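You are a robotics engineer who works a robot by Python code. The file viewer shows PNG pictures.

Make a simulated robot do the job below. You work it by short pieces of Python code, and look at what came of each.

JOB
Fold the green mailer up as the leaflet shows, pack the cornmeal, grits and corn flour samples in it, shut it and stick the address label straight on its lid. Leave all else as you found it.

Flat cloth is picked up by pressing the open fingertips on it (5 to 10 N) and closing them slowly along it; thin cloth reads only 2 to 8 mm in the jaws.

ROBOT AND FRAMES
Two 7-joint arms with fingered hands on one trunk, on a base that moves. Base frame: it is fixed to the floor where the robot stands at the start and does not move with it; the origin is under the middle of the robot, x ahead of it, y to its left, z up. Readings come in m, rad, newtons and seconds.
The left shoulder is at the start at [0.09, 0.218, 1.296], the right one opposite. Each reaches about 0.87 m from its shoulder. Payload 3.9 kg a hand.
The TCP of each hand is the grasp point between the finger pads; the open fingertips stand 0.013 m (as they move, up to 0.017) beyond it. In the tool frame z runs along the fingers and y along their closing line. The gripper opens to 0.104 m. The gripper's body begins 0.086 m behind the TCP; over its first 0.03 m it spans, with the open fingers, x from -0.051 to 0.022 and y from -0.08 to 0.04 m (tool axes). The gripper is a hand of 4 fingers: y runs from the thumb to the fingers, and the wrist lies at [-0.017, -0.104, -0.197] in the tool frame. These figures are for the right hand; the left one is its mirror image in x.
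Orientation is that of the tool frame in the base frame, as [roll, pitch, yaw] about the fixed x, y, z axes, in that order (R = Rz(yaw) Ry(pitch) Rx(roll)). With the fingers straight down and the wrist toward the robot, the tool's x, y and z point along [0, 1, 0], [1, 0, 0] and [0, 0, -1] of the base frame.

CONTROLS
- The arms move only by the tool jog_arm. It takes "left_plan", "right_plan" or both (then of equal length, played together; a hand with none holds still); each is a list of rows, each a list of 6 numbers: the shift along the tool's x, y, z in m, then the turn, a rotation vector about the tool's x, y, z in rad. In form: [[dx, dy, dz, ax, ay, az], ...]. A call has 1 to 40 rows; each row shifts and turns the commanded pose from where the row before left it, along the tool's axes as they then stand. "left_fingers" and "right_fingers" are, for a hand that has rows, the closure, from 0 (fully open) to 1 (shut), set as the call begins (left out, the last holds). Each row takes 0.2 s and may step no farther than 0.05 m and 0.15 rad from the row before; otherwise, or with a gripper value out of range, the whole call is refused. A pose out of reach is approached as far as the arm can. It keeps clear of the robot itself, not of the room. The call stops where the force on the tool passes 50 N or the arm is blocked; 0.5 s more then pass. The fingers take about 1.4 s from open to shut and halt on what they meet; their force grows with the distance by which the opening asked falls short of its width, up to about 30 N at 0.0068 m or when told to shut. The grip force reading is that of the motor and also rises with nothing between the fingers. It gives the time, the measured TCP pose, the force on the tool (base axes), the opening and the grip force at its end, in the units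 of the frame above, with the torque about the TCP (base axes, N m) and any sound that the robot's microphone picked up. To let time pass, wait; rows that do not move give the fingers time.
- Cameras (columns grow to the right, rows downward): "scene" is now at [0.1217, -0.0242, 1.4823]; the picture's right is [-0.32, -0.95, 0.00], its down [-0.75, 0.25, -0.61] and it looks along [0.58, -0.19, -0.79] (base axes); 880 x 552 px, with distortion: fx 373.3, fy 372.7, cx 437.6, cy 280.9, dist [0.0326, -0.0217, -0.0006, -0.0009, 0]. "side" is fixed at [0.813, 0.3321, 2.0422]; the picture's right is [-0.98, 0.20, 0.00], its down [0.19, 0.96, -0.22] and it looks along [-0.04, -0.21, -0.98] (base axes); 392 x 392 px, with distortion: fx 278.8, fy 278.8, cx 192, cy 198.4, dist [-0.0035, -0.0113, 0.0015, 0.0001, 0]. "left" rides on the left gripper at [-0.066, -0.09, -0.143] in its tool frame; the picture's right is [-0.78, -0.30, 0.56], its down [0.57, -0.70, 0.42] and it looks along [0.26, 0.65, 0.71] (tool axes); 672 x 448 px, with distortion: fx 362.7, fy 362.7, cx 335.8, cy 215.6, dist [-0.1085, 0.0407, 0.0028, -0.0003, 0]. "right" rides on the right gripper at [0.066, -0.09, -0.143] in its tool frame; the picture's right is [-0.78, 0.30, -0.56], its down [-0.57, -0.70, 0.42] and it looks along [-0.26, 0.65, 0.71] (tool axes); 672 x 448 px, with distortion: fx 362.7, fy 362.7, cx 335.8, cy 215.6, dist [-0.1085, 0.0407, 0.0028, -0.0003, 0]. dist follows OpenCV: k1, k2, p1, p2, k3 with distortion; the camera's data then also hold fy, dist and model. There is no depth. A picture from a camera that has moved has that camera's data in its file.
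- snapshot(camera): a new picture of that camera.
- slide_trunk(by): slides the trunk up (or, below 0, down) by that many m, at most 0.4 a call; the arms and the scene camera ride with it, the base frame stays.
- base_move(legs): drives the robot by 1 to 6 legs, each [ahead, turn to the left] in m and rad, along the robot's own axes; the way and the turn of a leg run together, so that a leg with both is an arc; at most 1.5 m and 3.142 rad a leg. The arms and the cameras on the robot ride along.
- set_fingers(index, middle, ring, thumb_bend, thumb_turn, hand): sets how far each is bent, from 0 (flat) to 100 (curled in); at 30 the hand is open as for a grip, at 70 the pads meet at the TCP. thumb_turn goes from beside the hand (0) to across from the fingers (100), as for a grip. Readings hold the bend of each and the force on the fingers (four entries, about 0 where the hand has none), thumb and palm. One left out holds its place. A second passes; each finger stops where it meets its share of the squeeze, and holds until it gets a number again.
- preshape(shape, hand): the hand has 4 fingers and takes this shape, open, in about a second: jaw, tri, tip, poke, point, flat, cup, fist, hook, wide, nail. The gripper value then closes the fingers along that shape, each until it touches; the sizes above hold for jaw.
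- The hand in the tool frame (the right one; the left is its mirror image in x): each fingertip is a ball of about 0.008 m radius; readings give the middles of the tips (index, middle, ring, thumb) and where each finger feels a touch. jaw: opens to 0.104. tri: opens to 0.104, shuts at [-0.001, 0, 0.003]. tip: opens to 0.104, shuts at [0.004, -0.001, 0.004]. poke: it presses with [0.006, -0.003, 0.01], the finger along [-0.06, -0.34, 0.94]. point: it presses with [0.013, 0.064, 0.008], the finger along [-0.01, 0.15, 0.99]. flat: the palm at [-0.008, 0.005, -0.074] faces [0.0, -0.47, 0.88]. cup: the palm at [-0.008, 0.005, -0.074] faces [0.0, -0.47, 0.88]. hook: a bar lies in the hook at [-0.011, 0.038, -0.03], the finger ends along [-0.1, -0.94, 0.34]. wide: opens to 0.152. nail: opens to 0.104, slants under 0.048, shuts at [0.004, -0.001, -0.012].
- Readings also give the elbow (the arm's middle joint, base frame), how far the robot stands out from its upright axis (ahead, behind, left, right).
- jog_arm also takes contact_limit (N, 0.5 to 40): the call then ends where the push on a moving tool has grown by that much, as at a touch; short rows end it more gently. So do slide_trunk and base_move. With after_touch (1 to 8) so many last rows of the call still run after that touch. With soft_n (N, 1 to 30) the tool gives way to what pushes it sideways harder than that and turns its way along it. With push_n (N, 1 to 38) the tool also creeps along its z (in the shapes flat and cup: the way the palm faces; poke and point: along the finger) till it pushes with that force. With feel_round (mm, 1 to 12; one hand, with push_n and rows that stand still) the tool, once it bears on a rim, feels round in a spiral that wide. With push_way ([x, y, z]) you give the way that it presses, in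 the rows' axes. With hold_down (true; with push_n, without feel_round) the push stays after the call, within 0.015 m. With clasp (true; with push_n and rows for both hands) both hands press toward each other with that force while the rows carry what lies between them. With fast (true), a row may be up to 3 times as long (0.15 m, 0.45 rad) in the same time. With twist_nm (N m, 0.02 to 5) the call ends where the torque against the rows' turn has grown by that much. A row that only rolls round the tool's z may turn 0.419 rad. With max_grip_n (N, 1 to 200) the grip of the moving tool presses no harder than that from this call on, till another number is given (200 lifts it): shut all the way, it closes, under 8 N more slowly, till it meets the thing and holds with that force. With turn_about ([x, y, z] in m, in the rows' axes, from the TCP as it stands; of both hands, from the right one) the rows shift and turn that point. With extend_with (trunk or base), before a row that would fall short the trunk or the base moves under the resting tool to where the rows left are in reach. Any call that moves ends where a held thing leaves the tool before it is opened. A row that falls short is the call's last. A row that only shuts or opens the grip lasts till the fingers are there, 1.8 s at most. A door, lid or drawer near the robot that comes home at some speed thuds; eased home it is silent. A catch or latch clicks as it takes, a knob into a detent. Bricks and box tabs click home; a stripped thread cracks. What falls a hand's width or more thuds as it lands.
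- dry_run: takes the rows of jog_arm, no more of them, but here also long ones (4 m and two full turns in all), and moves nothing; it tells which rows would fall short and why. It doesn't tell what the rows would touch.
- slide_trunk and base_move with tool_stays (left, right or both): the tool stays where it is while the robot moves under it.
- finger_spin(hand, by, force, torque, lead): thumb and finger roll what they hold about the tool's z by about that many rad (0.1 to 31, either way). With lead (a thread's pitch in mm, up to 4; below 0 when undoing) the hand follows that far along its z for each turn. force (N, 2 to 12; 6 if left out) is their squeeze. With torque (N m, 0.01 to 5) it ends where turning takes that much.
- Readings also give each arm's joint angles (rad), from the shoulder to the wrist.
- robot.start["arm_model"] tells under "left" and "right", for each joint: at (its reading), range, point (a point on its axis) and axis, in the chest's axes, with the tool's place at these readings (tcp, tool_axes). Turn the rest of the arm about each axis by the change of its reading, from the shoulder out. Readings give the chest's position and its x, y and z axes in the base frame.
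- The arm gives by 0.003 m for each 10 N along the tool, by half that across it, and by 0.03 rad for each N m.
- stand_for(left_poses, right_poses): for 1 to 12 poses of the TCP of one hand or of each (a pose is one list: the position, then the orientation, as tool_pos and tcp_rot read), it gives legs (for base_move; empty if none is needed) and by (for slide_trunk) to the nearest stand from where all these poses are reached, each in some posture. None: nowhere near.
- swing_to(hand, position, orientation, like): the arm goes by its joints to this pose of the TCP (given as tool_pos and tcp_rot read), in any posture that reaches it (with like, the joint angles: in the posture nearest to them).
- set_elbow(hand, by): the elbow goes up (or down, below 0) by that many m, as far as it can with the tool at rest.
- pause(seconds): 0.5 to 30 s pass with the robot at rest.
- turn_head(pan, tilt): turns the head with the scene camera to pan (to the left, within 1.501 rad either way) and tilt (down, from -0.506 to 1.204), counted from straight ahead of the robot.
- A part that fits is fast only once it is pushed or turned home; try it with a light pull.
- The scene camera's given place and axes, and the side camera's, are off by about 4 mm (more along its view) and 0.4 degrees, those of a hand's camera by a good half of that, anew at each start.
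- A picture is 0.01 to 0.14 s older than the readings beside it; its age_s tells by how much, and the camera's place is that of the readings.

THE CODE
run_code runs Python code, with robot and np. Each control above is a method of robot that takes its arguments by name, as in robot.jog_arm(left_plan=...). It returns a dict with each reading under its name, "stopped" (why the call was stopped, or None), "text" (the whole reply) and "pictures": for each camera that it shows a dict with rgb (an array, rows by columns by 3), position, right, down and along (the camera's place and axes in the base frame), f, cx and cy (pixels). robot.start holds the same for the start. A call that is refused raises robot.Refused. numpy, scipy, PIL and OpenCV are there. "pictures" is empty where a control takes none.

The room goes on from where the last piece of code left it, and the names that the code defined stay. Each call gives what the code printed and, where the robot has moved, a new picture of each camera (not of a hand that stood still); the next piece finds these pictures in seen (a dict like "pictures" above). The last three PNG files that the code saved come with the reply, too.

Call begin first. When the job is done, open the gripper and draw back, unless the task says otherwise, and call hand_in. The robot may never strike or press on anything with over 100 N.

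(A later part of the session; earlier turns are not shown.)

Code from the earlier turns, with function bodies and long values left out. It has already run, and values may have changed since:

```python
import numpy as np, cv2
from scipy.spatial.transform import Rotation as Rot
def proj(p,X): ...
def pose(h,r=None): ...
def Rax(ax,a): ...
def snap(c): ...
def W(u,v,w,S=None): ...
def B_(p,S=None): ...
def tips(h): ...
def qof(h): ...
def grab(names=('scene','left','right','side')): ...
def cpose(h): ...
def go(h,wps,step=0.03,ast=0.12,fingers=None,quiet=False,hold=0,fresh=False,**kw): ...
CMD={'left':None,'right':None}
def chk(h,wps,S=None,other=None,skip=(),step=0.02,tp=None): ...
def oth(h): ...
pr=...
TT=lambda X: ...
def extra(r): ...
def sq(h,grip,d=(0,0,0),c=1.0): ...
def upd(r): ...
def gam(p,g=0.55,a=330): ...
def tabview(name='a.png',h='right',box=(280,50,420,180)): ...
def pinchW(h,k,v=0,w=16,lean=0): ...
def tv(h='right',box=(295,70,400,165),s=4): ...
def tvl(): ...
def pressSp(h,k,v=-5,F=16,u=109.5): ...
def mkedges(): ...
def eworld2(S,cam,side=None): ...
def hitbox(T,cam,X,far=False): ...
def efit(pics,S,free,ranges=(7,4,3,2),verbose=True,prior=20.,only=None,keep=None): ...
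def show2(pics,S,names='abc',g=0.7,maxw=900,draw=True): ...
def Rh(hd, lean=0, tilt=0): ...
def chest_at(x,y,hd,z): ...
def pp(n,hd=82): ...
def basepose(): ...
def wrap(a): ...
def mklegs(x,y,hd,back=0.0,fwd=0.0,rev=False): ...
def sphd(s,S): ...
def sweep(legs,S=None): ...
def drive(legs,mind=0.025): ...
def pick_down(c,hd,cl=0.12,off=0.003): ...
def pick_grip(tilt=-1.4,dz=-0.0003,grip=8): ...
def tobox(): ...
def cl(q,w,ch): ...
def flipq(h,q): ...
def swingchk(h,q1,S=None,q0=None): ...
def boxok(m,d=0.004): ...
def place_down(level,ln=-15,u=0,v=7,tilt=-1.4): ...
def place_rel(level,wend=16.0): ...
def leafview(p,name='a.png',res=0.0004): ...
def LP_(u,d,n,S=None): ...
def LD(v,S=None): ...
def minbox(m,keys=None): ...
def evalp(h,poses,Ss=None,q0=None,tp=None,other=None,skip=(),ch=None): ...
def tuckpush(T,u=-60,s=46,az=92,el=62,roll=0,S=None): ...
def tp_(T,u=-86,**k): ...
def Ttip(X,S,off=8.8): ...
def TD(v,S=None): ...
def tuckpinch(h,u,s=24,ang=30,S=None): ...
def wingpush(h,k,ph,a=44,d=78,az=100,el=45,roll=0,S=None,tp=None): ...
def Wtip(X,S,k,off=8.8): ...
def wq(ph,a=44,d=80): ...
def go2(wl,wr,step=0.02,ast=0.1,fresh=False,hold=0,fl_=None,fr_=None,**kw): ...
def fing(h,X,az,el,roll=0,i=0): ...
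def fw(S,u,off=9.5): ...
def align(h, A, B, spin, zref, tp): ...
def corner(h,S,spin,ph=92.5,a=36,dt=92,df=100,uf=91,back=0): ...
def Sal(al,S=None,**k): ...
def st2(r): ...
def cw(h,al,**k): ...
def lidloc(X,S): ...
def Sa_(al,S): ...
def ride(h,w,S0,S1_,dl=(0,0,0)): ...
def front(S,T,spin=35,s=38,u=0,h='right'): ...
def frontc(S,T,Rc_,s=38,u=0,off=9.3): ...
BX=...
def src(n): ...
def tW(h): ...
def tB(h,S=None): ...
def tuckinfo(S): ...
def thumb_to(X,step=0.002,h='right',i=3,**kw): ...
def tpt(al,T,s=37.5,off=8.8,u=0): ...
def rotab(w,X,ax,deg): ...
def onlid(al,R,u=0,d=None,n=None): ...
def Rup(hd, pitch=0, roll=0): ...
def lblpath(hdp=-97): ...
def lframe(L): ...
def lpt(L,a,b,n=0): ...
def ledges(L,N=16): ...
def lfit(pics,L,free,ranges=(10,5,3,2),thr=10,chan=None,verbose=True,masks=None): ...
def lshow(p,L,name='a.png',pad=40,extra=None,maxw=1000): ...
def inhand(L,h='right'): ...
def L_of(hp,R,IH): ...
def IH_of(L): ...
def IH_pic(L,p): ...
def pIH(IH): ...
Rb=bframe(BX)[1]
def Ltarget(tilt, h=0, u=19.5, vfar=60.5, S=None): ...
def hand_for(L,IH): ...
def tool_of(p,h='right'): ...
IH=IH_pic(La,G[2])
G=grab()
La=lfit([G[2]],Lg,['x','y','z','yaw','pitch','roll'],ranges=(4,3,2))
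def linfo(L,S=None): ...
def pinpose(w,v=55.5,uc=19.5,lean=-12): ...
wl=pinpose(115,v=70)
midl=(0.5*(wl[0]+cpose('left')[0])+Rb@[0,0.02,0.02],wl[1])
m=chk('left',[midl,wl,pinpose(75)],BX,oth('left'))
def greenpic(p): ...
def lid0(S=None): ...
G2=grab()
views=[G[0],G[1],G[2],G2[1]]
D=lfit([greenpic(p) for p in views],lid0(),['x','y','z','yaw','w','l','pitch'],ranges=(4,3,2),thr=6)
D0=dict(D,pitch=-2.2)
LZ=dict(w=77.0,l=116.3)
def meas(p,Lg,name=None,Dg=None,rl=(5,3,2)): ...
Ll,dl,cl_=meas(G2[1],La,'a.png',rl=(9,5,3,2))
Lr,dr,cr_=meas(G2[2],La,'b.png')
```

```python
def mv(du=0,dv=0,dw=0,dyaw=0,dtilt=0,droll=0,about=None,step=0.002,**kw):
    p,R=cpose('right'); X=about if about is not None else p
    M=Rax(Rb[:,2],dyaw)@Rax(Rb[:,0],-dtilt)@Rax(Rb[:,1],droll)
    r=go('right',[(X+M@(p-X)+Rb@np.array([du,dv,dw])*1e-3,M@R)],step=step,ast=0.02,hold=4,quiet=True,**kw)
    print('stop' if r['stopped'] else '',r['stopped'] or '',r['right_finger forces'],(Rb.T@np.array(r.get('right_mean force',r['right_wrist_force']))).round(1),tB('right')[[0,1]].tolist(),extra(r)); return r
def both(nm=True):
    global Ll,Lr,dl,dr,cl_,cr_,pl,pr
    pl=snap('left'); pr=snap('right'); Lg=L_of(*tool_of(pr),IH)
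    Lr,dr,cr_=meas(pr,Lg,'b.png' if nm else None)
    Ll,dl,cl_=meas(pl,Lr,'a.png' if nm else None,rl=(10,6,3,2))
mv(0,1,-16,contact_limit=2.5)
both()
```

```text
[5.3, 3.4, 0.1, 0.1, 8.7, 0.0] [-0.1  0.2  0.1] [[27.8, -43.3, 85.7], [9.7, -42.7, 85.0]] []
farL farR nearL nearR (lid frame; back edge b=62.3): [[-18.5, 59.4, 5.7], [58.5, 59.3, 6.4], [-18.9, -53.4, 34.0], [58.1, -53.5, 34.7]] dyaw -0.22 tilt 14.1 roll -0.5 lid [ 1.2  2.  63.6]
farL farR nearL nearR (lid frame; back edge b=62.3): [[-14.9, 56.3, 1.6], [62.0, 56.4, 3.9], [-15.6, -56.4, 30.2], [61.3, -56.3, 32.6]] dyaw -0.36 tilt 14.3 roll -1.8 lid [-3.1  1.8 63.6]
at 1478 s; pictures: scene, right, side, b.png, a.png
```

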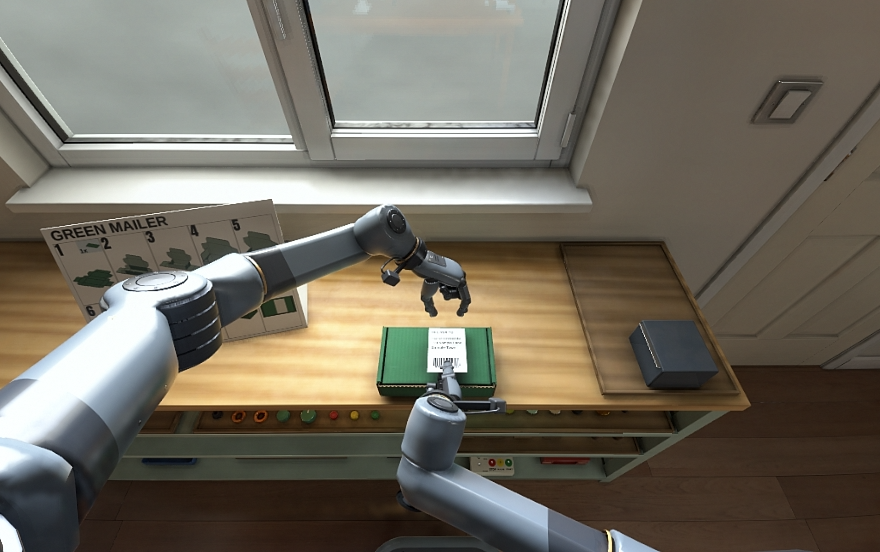

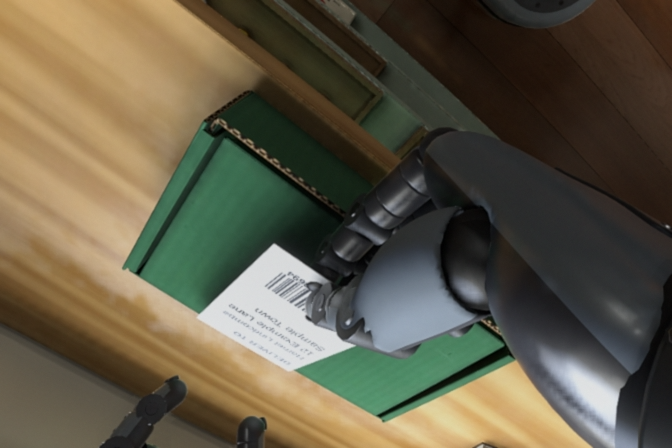

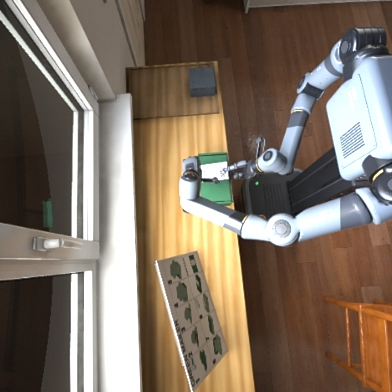

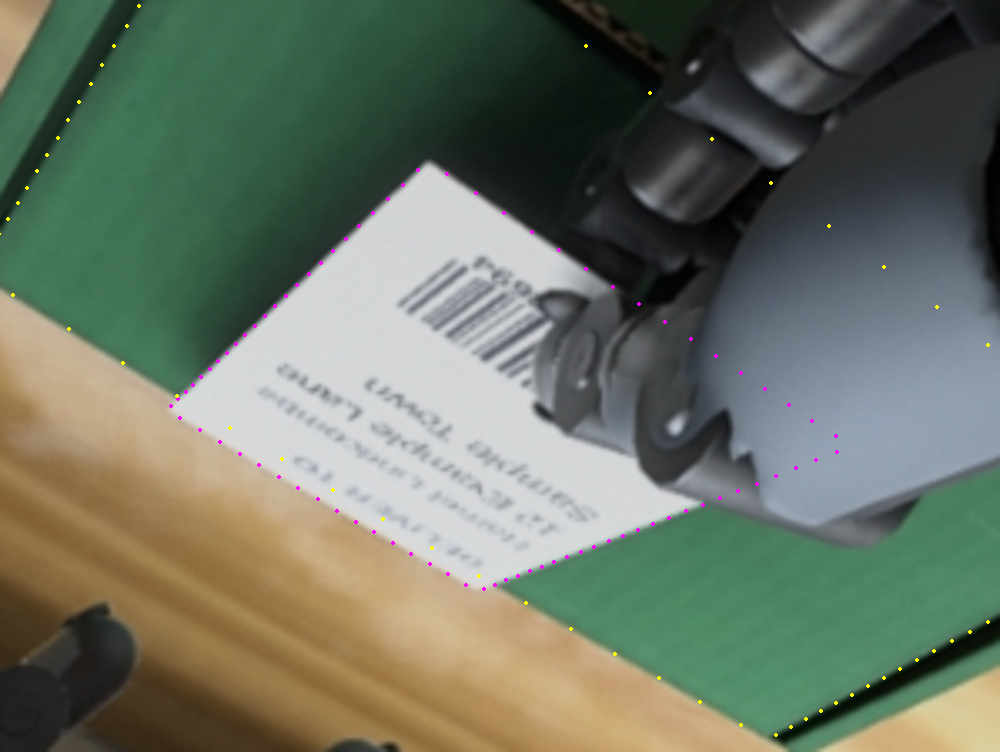

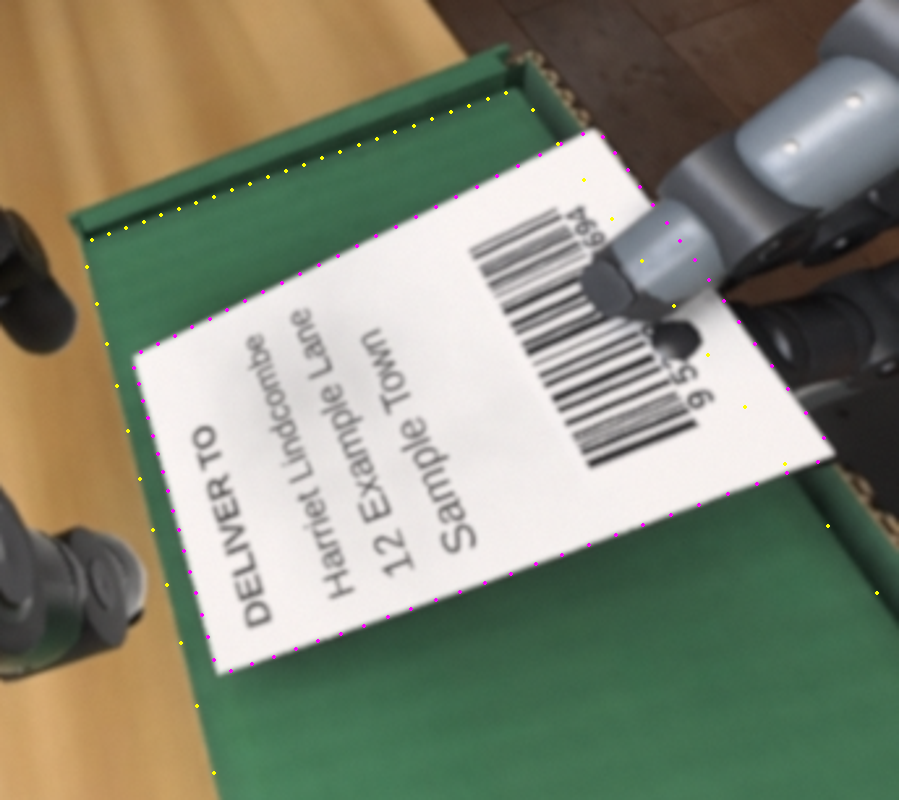

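```python
mv(-1,1.7,-2,dyaw=0.25,about=lpt(Lr,0,0),step=0.001,contact_limit=2)
both()
```

```text
stop stopped in row 4 (right hand): the force on the tool changed by as much as was asked; the commanded pose now lies on the row's line, as far along as the tool got [5.3, 4.3, 0.0, 0.1, 8.9, 0.1] [-0.9 -0.6  0.3] [[26.3, -43.9, 85.2], [8.3, -43.3, 84.5]] ["stopped in row 4 (right hand): the force on the tool changed by as much as was asked; the commanded pose now lies on the row's line, as far along as the tool got"]
farL farR nearL nearR (lid frame; back edge b=62.3): [[-19.7, 59.9, 5.0], [57.3, 60.1, 5.9], [-19.8, -52.9, 33.5], [57.2, -52.7, 34.4]] dyaw -0.01 tilt 14.2 roll -0.7 lid [ 1.6  2.  63.2]
farL farR nearL nearR (lid frame; back edge b=62.3): [[-16.6, 56.9, 1.0], [60.4, 57.1, 3.7], [-17.2, -55.9, 29.6], [59.8, -55.6, 32.3]] dyaw -0.30 tilt 14.2 roll -2.1 lid [-3.   1.9 63.3]
at 1479 s; pictures: scene, side, b.png, a.png
```

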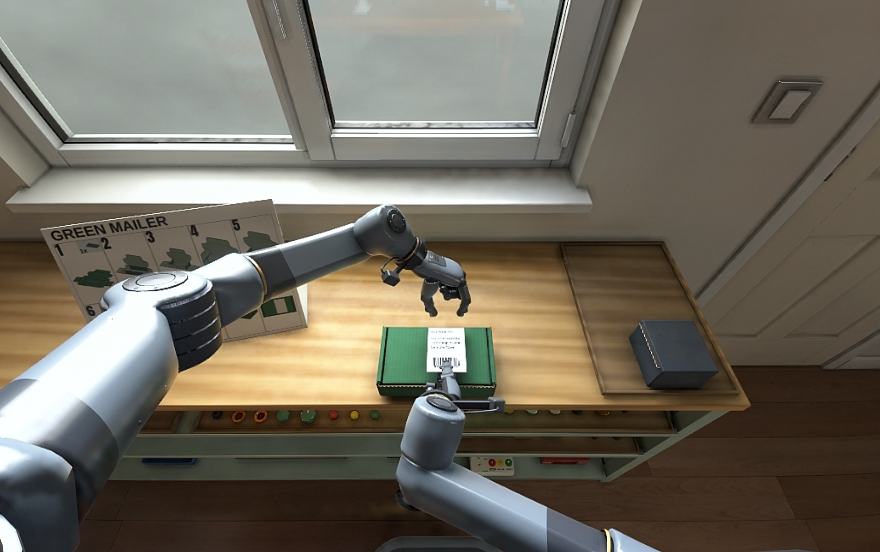

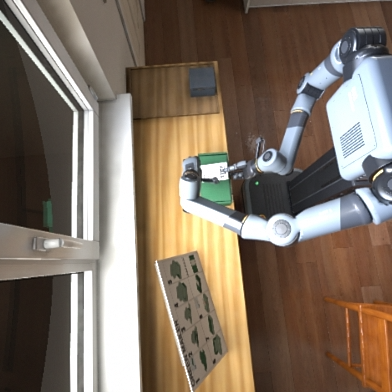

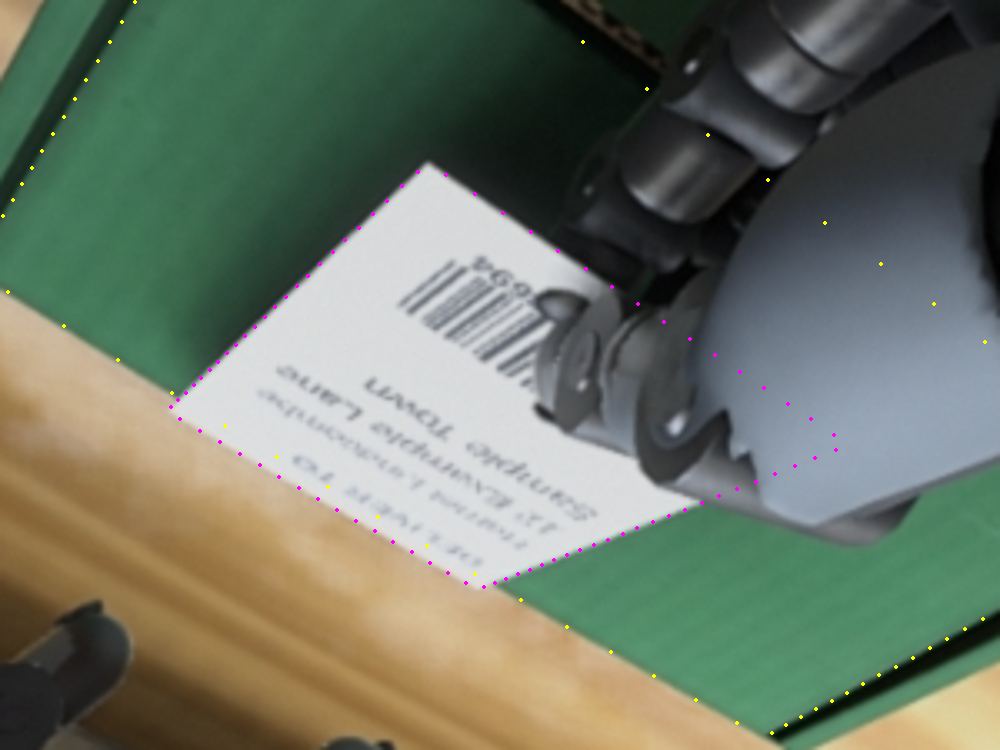

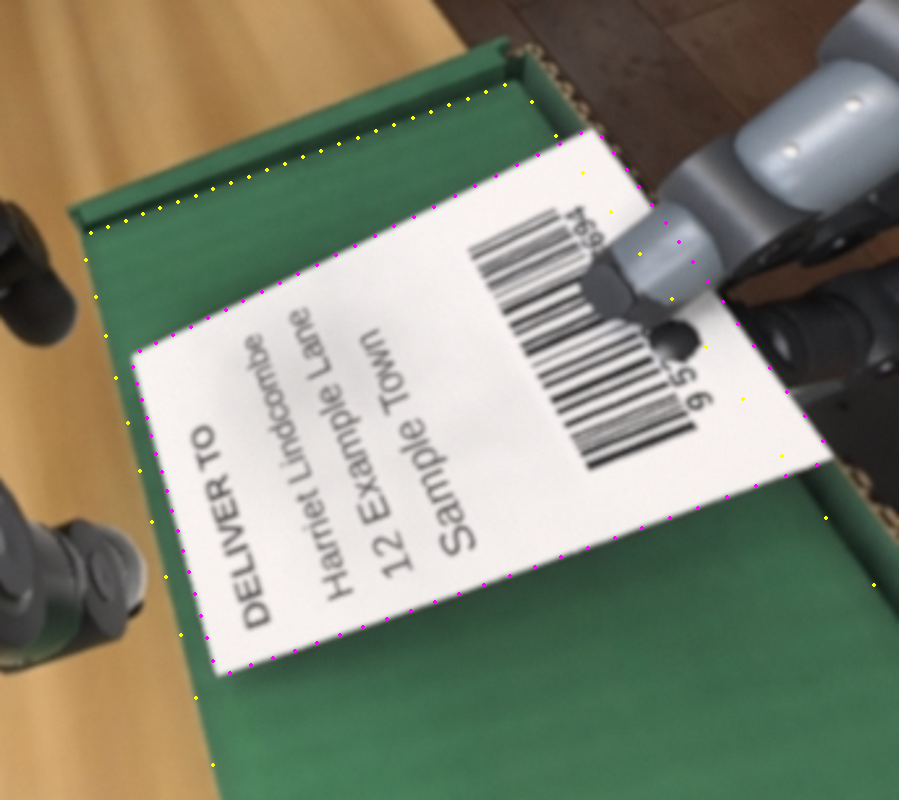

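```python
Xp=lambda: tW('right')[[0,1,3]].mean(0)
mv(0.5,2.0,0.5,dtilt=2,about=Xp(),step=0.001)
both()
```

```text
[5.4, 3.5, 0.1, 0.0, 8.8, 0.0] [-0.  -0.2 -0. ] [[27.4, -40.7, 86.8], [9.3, -40.2, 86.0]] []
farL farR nearL nearR (lid frame; back edge b=62.3): [[-18.3, 61.7, 2.0], [58.7, 62.0, 3.1], [-18.3, -50.0, 34.4], [58.7, -49.7, 35.5]] dyaw -0.01 tilt 16.2 roll -0.9 lid [ 1.2  2.  63.6]
farL farR nearL nearR (lid frame; back edge b=62.3): [[-14.9, 58.2, -1.7], [62.1, 58.8, 1.3], [-15.4, -53.4, 30.7], [61.5, -52.9, 33.8]] dyaw -0.26 tilt 16.2 roll -2.3 lid [-3.   1.9 63.4]
at 1481 s; pictures: scene, side, b.png, a.png
```

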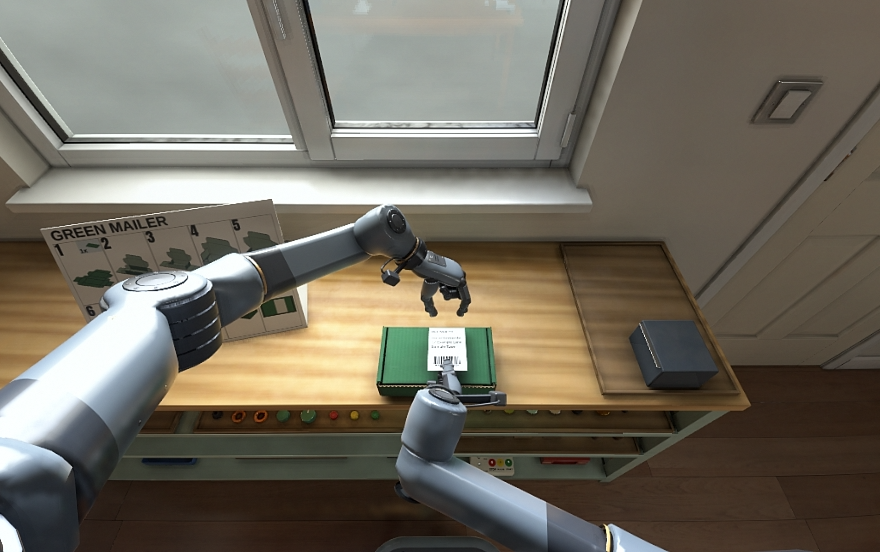

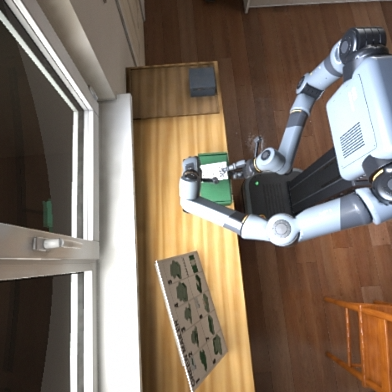

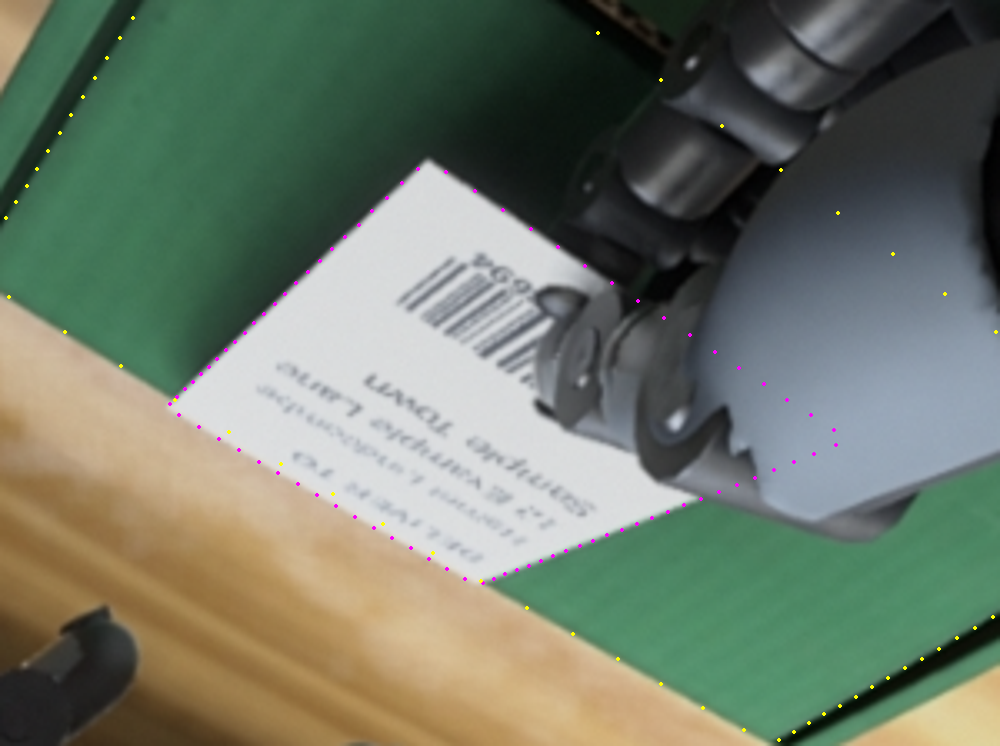

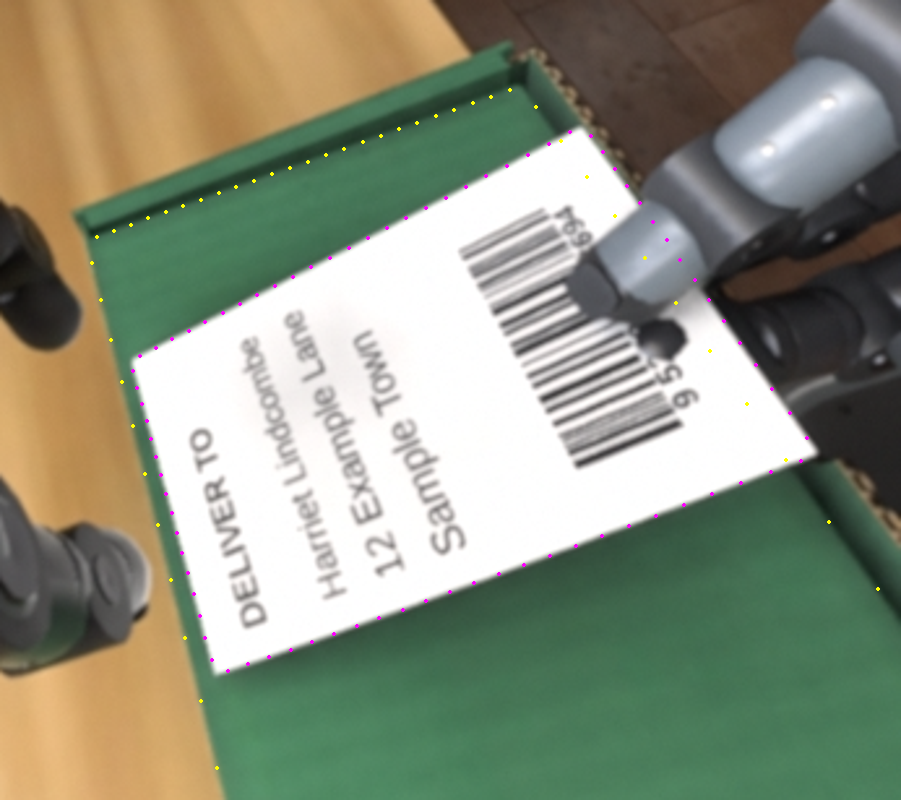

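```python
def pix():
    L=lfit([pr],dict(L_of(*tool_of(pr),IH),**LZ),['x','y','z','yaw','pitch','roll'],ranges=(5,3,2),verbose=False); pIH(IH_pic(L,pr))
pix()
for k in range(3):
    r=mv(0,0,-1.5,step=0.001); both(k==2); pix()
    if abs(r['right_mean force'][2])>2.0: break
```

```text
in hand [-0.7 -7.2 50.1] [4.45 0.19 0.29]
  [5.3, 3.5, 0.0, 0.1, 8.8, 0.1] [ 0.3  0.1 -0. ] [[27.5, -40.7, 85.1], [9.4, -40.2, 84.3]] []
farL farR nearL nearR (lid frame; back edge b=62.3): [[-19.3, 61.6, 0.9], [57.7, 61.9, 2.2], [-19.4, -50.1, 33.3], [57.6, -49.8, 34.6]] dyaw -0.03 tilt 16.2 roll -1.0 lid [ 1.2  1.6 64. ]
farL farR nearL nearR (lid frame; back edge b=62.3): [[-15.8, 58.5, -3.3], [61.1, 58.9, -0.2], [-16.6, -53.2, 29.2], [60.4, -52.8, 32.3]] dyaw -0.38 tilt 16.2 roll -2.4 lid [-3.1  1.9 63.6]
in hand [-0.7 -7.2 50. ] [4.44 0.14 0.3 ]
  [5.2, 8.6, 0.1, 0.0, 9.9, 0.0] [ 0.4 -0.7  4.1] [[27.0, -41.3, 83.4], [10.0, -41.7, 83.4]] []
farL farR nearL nearR (lid frame; back edge b=62.3): [[-20.5, 60.1, 0.7], [56.5, 60.3, -0.6], [-19.7, -51.4, 33.7], [57.3, -51.3, 32.4]] dyaw 0.41 tilt 16.5 roll 1.0 lid [ 0.2  2.  62.4]
farL farR nearL nearR (lid frame; back edge b=62.3): [[-17.2, 57.3, -3.4], [59.8, 57.7, -3.1], [-16.7, -54.3, 29.3], [60.3, -53.9, 29.6]] dyaw 0.24 tilt 16.3 roll -0.3 lid [-3.1  1.8 63.7]
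in hand [-1.1 -7.5 49.7] [4.23 1.86 0.86]
at 1483 s; pictures: scene, side
```

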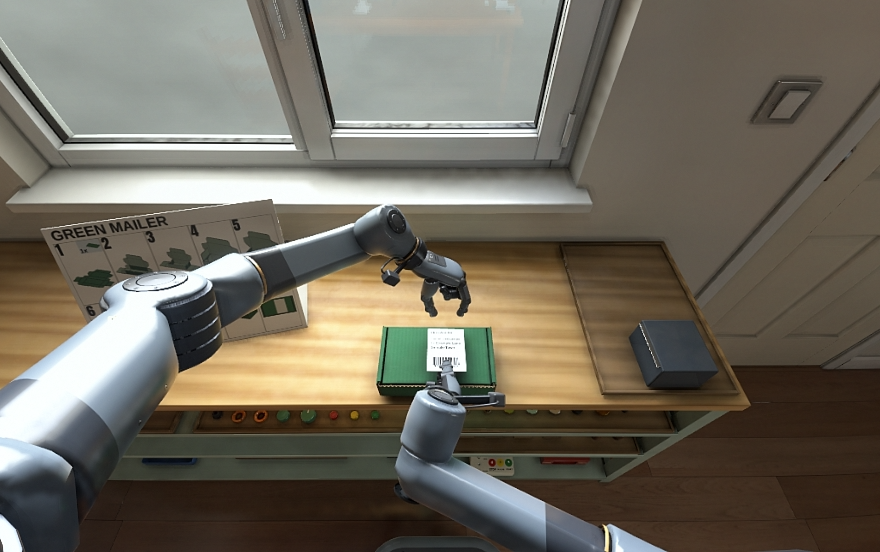

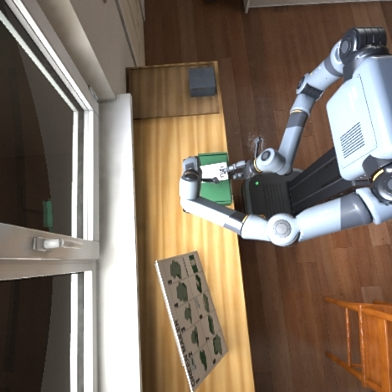

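```python
r=mv(0,0.8,1.0,dtilt=1.6,about=Xp(),step=0.001); both(True); pix()
```

```text
[5.2, 5.1, 0.0, 0.1, 9.1, 0.1] [-0.8 -0.3  1.4] [[27.6, -40.7, 83.1], [10.0, -39.8, 82.5]] []
farL farR nearL nearR (lid frame; back edge b=62.3): [[-19.8, 60.7, -1.6], [57.2, 61.2, -1.6], [-19.1, -50.5, 32.5], [57.9, -50.0, 32.5]] dyaw 0.38 tilt 17.0 roll 0.0 lid [ 0.4  1.2 63.6]
farL farR nearL nearR (lid frame; back edge b=62.3): [[-16.9, 57.6, -4.8], [60.1, 58.3, -3.0], [-16.7, -53.6, 29.4], [60.3, -52.9, 31.2]] dyaw 0.14 tilt 17.1 roll -1.4 lid [-2.5  2.  62.8]
in hand [-1.1 -7.9 50.1] [5.09 0.94 0.7 ]
at 1485 s; pictures: scene, side, b.png, a.png
```

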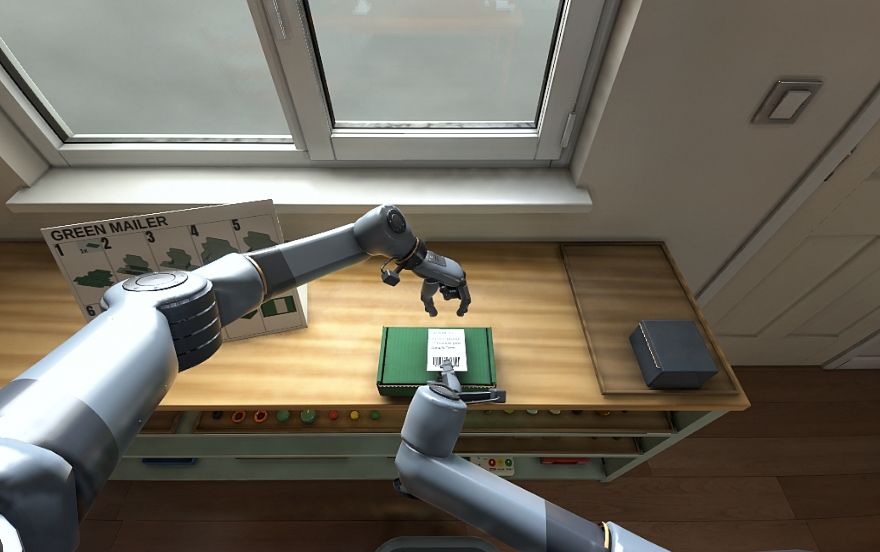

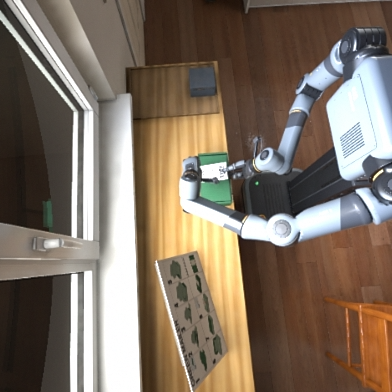

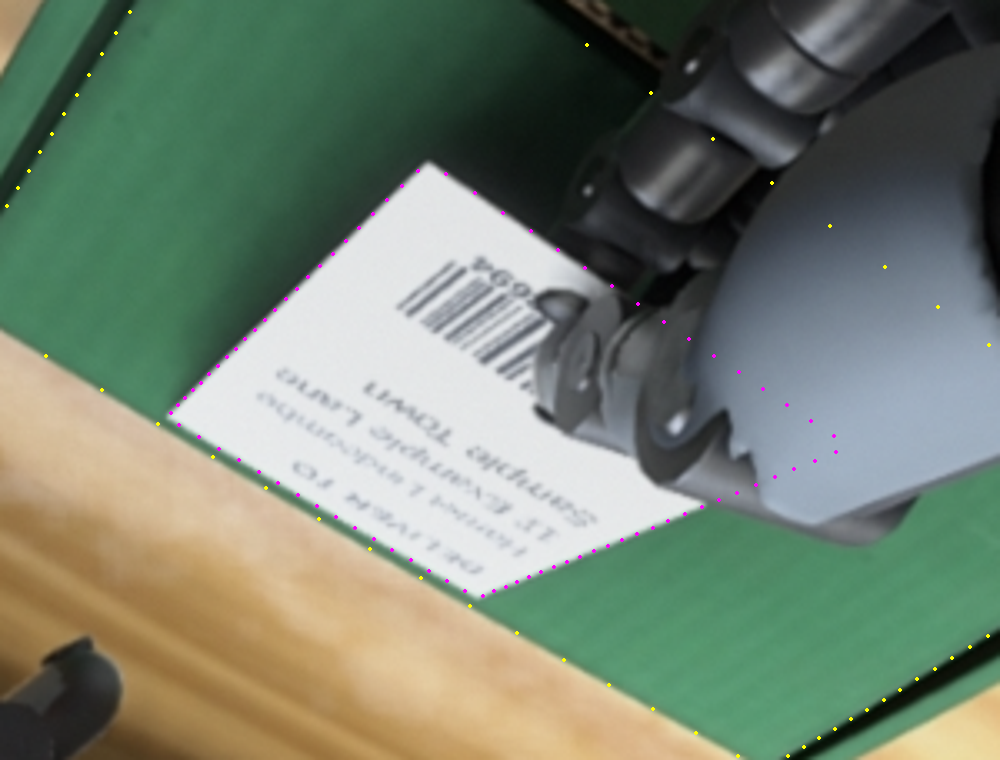

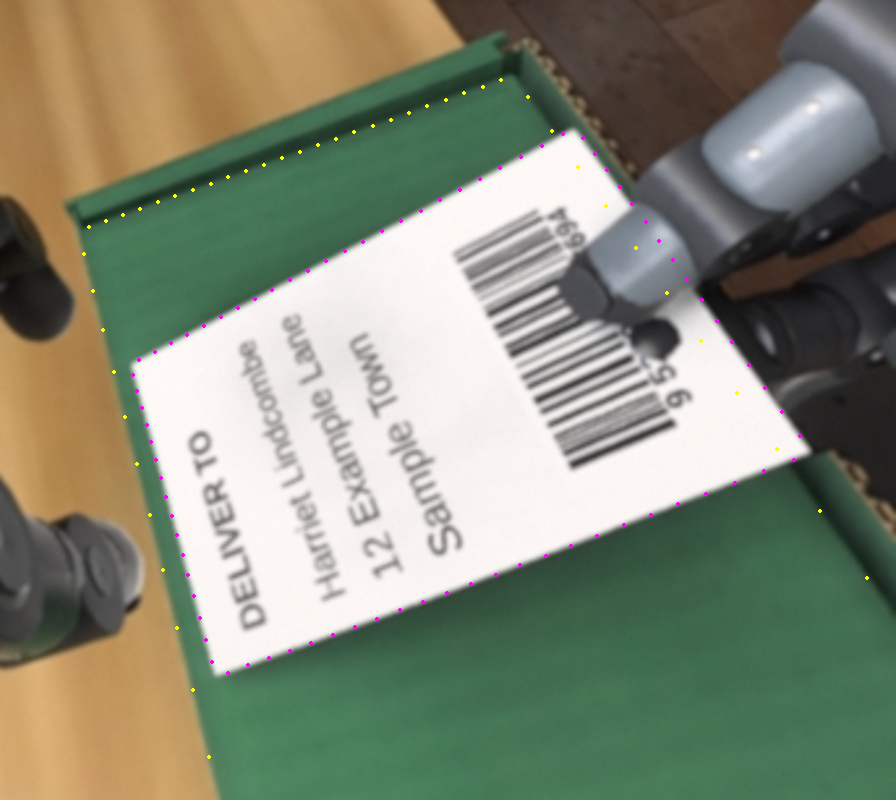

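```python
def ltips(L,p):
    q,R=tool_of(p,'left'); o,Rl=lframe(L); T=np.array([q+R@t for t in tips('left')[[3,0]]]); c=(T-o)@Rl*1e3; c[:,1]-=L['l']/2; return T,c
T,c=ltips(Ll,pl); print(c.round(1), tips('left')[[3,0]].round(4))
def pinmove(n,b=-6.5,**kw):
    T,c=ltips(Ll,pl); l2=Ll['l']/2
    tg=np.array([lpt(Ll,-28,l2+b,n),lpt(Ll,28,l2+b,n)])
    p,R=cpose('left'); d0=T[1]-T[0]; d1=tg[1]-tg[0]; ax=np.cross(d0,d1)/np.linalg.norm(d0)/np.linalg.norm(d1); M=Rot.from_rotvec(ax).as_matrix()
    X=p+R@tips('left')[[3,0]].mean(0); w=(X+M@(p-X)+tg.mean(0)-T.mean(0),M@R)
    print('shift',(Rb.T@(tg.mean(0)-T.mean(0))*1e3).round(1),'rot',np.degrees(Rb.T@ax).round(1))
    r=go('left',[w],hold=4,quiet=True,**kw); print(r['stopped'],st2(r)); return r
r=pinmove(17,step=0.006,contact_limit=3)
both(); T,c=ltips(Ll,pl); print(c.round(1)); lshow(pl,Ll,'a.png',pad=60,extra=T)
```

```text
[[-25.1  -6.2  54.1]
 [ 29.7  -7.1  53.5]] [[ 0.0004 -0.0276  0.0033]
 [-0.0085  0.0265  0.0049]]
shift [ -1.4  -9.3 -35.7] rot [-0.  -0.4  1. ]
None l i0.0 t0.1 F[-0.2  0.2 -0.3] | r i5.1 t8.8 F[-0.5 -0.2  1.7]
farL farR nearL nearR (lid frame; back edge b=62.3): [[-19.3, 61.1, -1.5], [57.7, 61.3, -1.8], [-18.8, -50.2, 32.5], [58.2, -49.9, 32.2]] dyaw 0.27 tilt 17.0 roll 0.2 lid [ 0.5  1.1 63.7]
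farL farR nearL nearR (lid frame; back edge b=62.3): [[-16.2, 58.1, -4.1], [60.8, 58.8, -2.5], [-15.9, -53.3, 29.4], [61.1, -52.6, 31.0]] dyaw 0.15 tilt 16.8 roll -1.3 lid [-2.4  1.9 63.3]
[[-27.3  -7.   16.8]
 [ 27.6  -7.1  17.1]]
at 1487 s; pictures: scene, left, side, b.png, a.png
```

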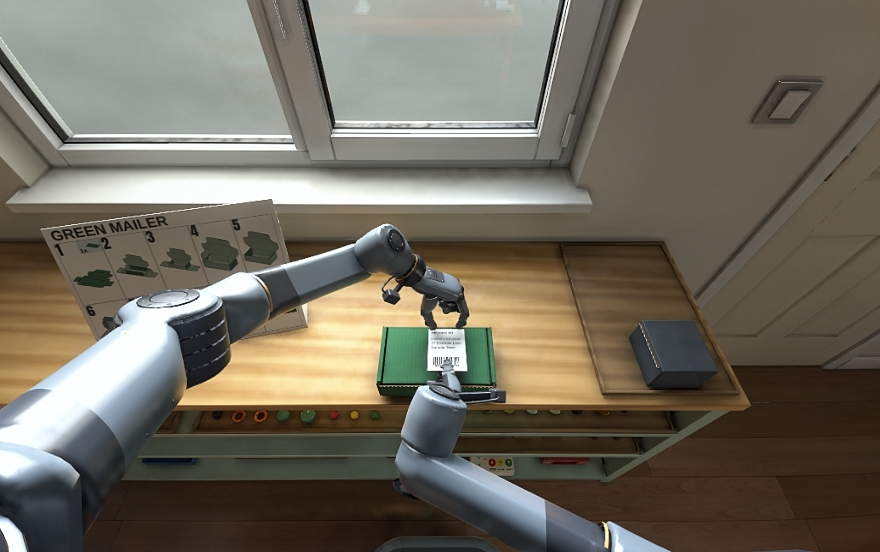

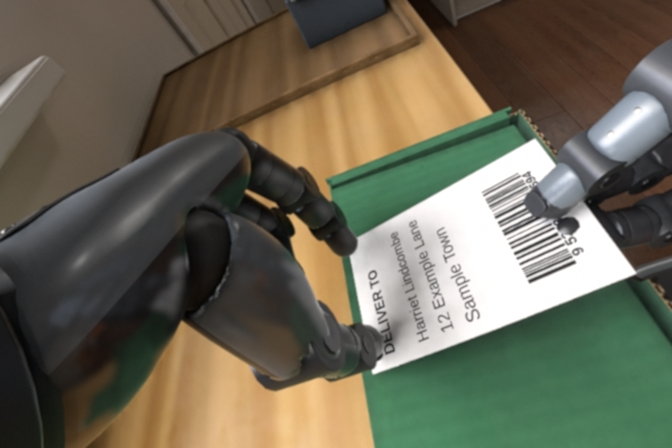

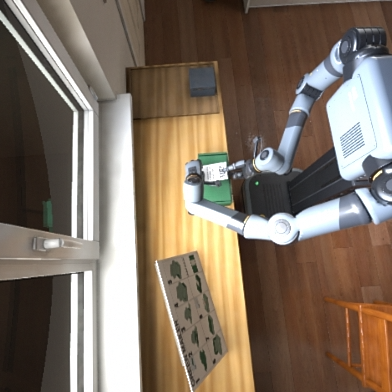

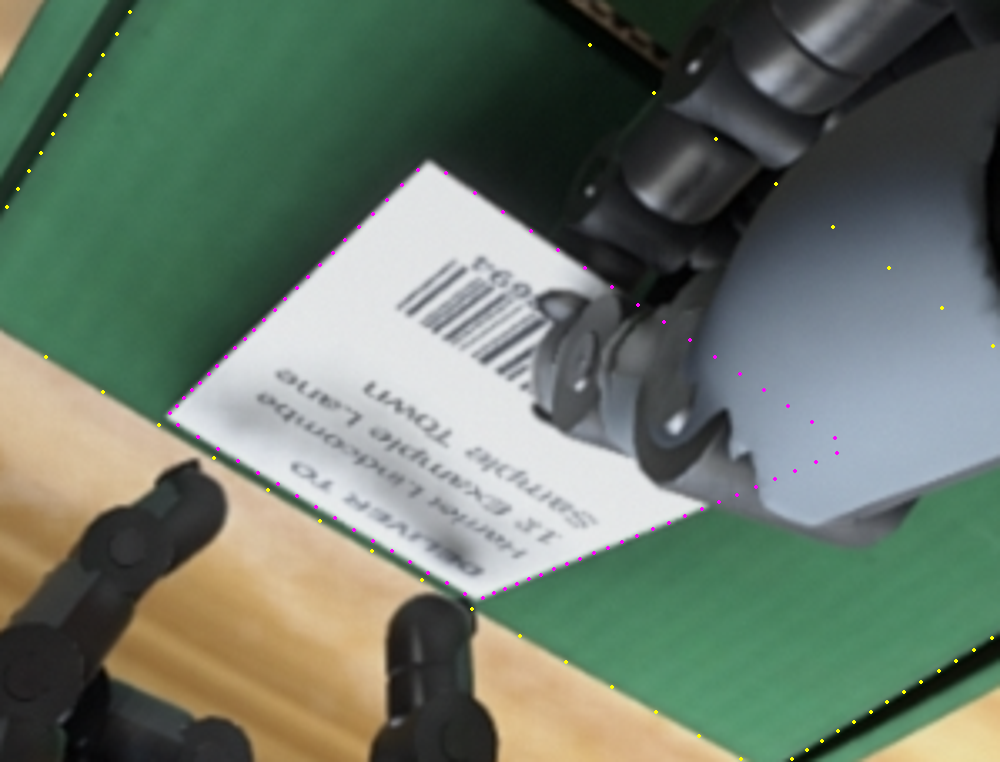

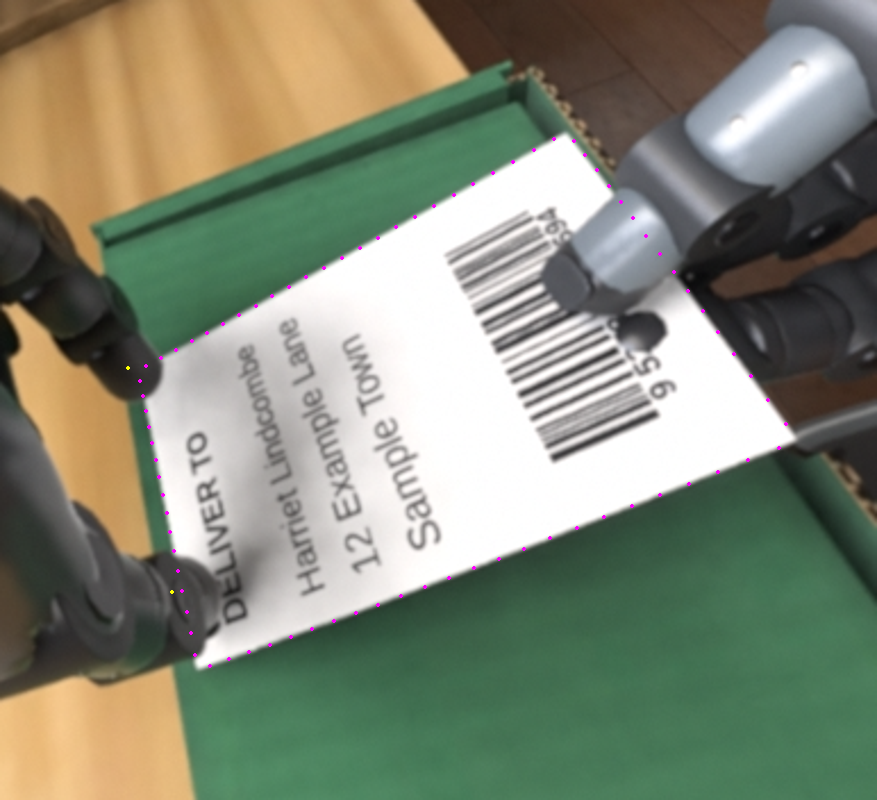

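```python
nrm=lframe(Ll)[1][:,2]
def ldown(d,dirn=None):
    p,R=cpose('left'); r=go('left',[(p-(nrm if dirn is None else dirn)*d*1e-3,R)],step=0.001,hold=4,quiet=True); print(st2(r),tB('left')[[3,0]].tolist()); return r
r=ldown(5)
for k in range(8):
    f=r['left_finger forces']
    if min(f[0],f[4])>1.0 or max(f[0],f[4])>3.0: break
    r=ldown(1.0)
both(); T,c=ltips(Ll,pl); print(c.round(1))
```

```text
l i0.0 t1.9 F[-0.   0.2  1.1] | r i5.3 t8.9 F[-0.3 -0.1  1.3] [[-7.6, 58.6, 73.9], [47.2, 59.2, 75.2]]
l i0.0 t2.5 F[-0.3  0.2  3.5] | r i5.4 t8.9 F[-0.3  0.1  0.9] [[-7.6, 58.9, 75.3], [47.1, 59.3, 74.8]]
l i0.1 t5.5 F[-0.2  1.1  5.9] | r i5.6 t8.8 F[-0.3 -0.1  0.3] [[-7.6, 58.3, 74.6], [47.3, 59.0, 75.3]]
farL farR nearL nearR (lid frame; back edge b=62.3): [[-19.0, 60.2, -1.6], [58.0, 60.3, -1.5], [-19.0, -50.9, 32.8], [58.0, -50.8, 32.9]] dyaw 0.02 tilt 17.2 roll -0.1 lid [ 0.4  1.2 63.6]
farL farR nearL nearR (lid frame; back edge b=62.3): [[-16.2, 57.5, -3.9], [60.8, 58.2, -2.1], [-16.0, -53.9, 29.4], [61.0, -53.3, 31.1]] dyaw 0.08 tilt 16.6 roll -1.4 lid [-2.6  2.7 62.9]
[[-27.6  -6.6  12.5]
 [ 27.3  -6.4  12.1]]
at 1491 s; pictures: scene, left, side, b.png, a.png
```

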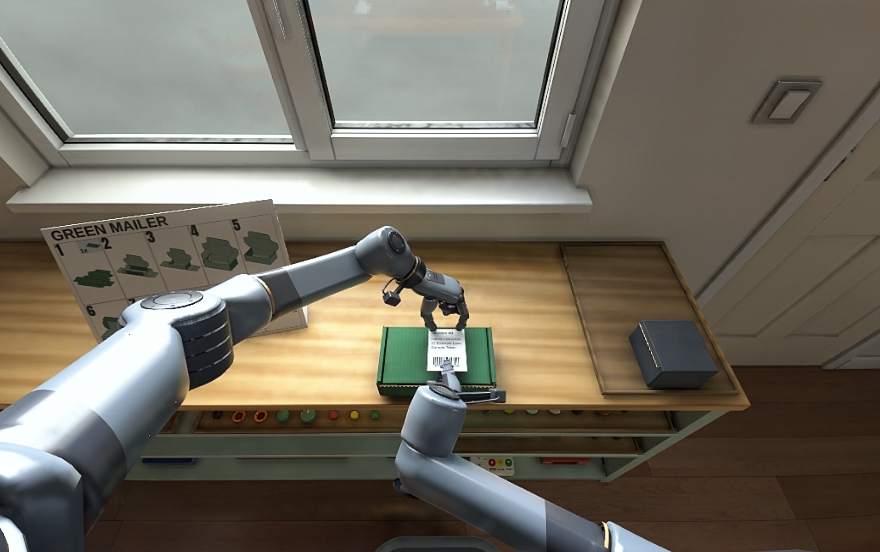

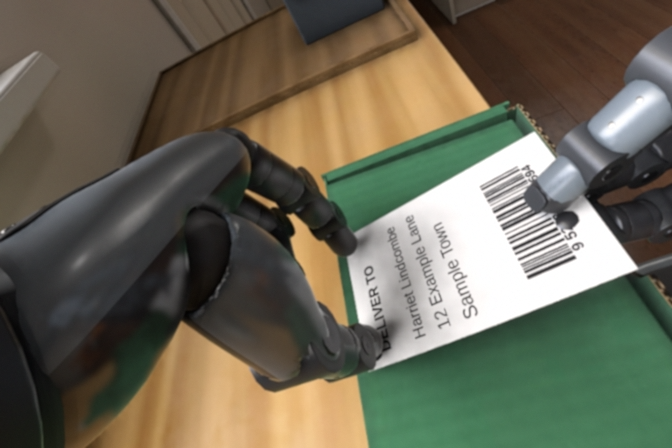

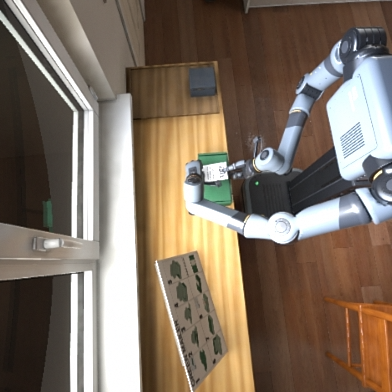

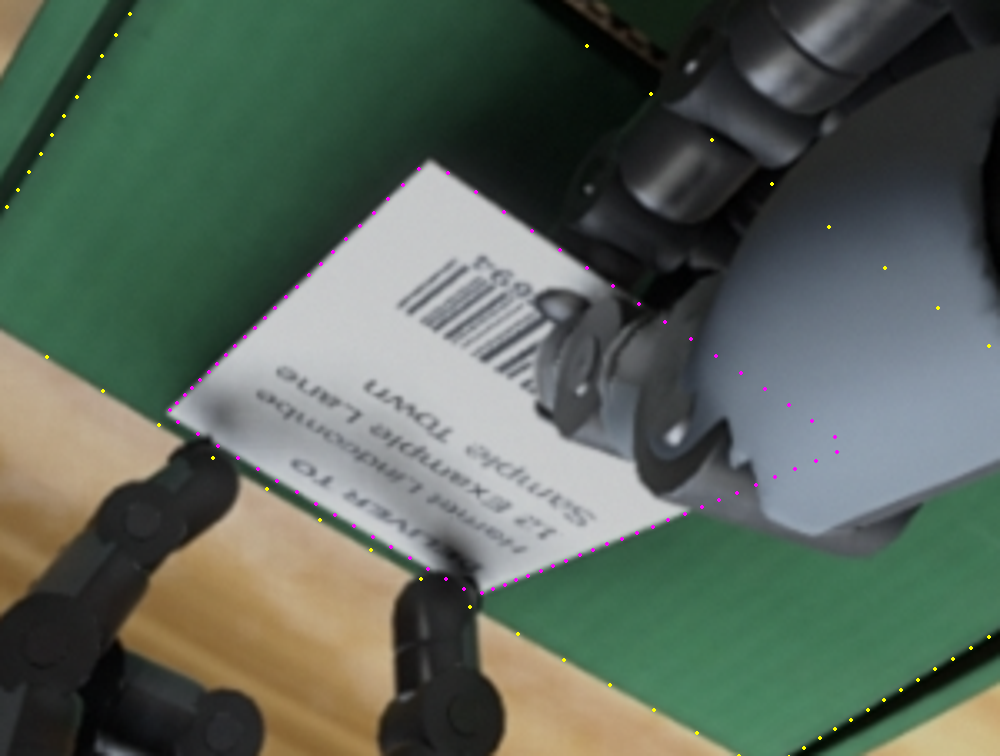

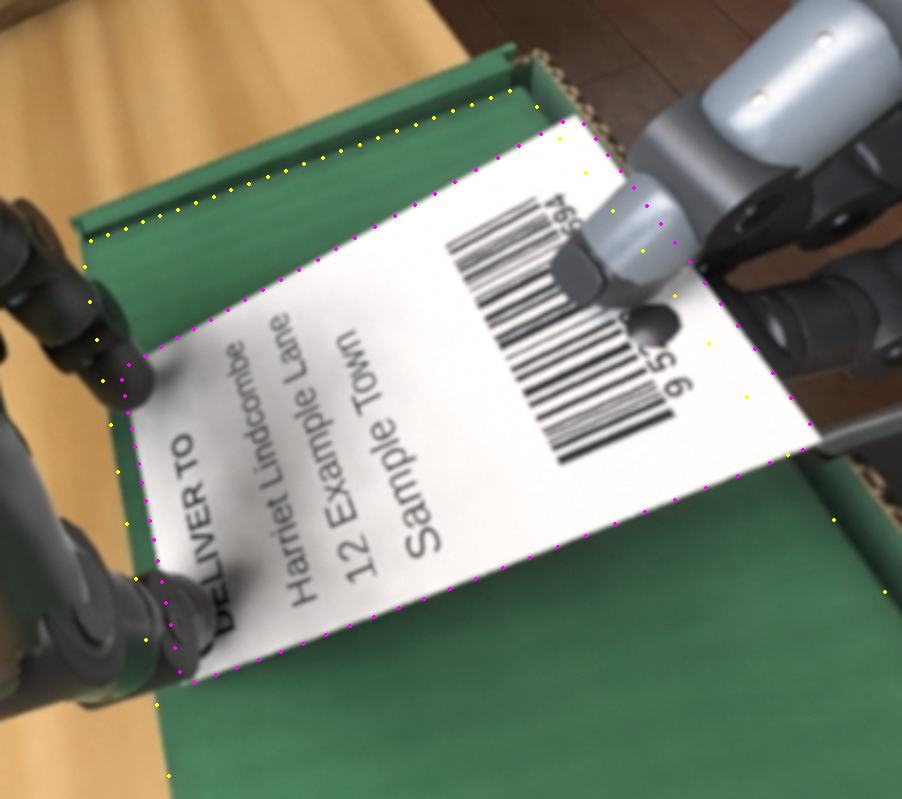

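```python
def lroll(deg,lift=0):
    p,R=cpose('left'); X=p+R@tips('left')[3]; w=rotab((p,R),X,Rb[:,1],deg)
    r=go('left',[(w[0]+nrm*lift*1e-3,w[1])],step=0.001,ast=0.01,hold=4,quiet=True); print(st2(r),tB('left')[[3,0]].tolist()); return r
r=lroll(1.5,0.6)
for k in range(4):
    f=r['left_finger forces']
    if f[0]>1.2: break
    r=lroll(1.0,0.3 if f[4]>4 else 0)
both(); T,c=ltips(Ll,pl); print(c.round(1))
```

```text
l i0.1 t3.8 F[0.  1.2 3.8] | r i5.5 t9.0 F[-0.3 -0.7  0.5] [[-9.5, 58.0, 74.3], [45.4, 58.6, 73.9]]
l i0.1 t3.4 F[0.5 1.2 3.3] | r i5.4 t8.7 F[-0.5 -0.7  0.6] [[-10.2, 58.2, 74.1], [44.4, 57.8, 73.9]]
l i4.1 t0.0 F[-0.   0.9  3.1] | r i5.4 t8.8 F[ 0.1 -0.6  0.8] [[-10.6, 57.0, 75.2], [45.5, 58.5, 72.2]]
farL farR nearL nearR (lid frame; back edge b=62.3): [[-19.0, 60.3, -1.6], [58.0, 60.4, -1.6], [-19.0, -50.8, 32.8], [58.0, -50.7, 32.7]] dyaw 0.04 tilt 17.2 roll 0.0 lid [ 0.5  1.1 63.6]
farL farR nearL nearR (lid frame; back edge b=62.3): [[-16.9, 57.3, -3.8], [60.1, 57.9, -1.8], [-16.7, -54.1, 29.7], [60.2, -53.5, 31.6]] dyaw 0.07 tilt 16.7 roll -1.5 lid [-1.7  3.4 63.5]
[[-29.3  -7.1  12.6]
 [ 26.7  -5.1   8.7]]
at 1496 s; pictures: scene, left, side, b.png, a.png
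```

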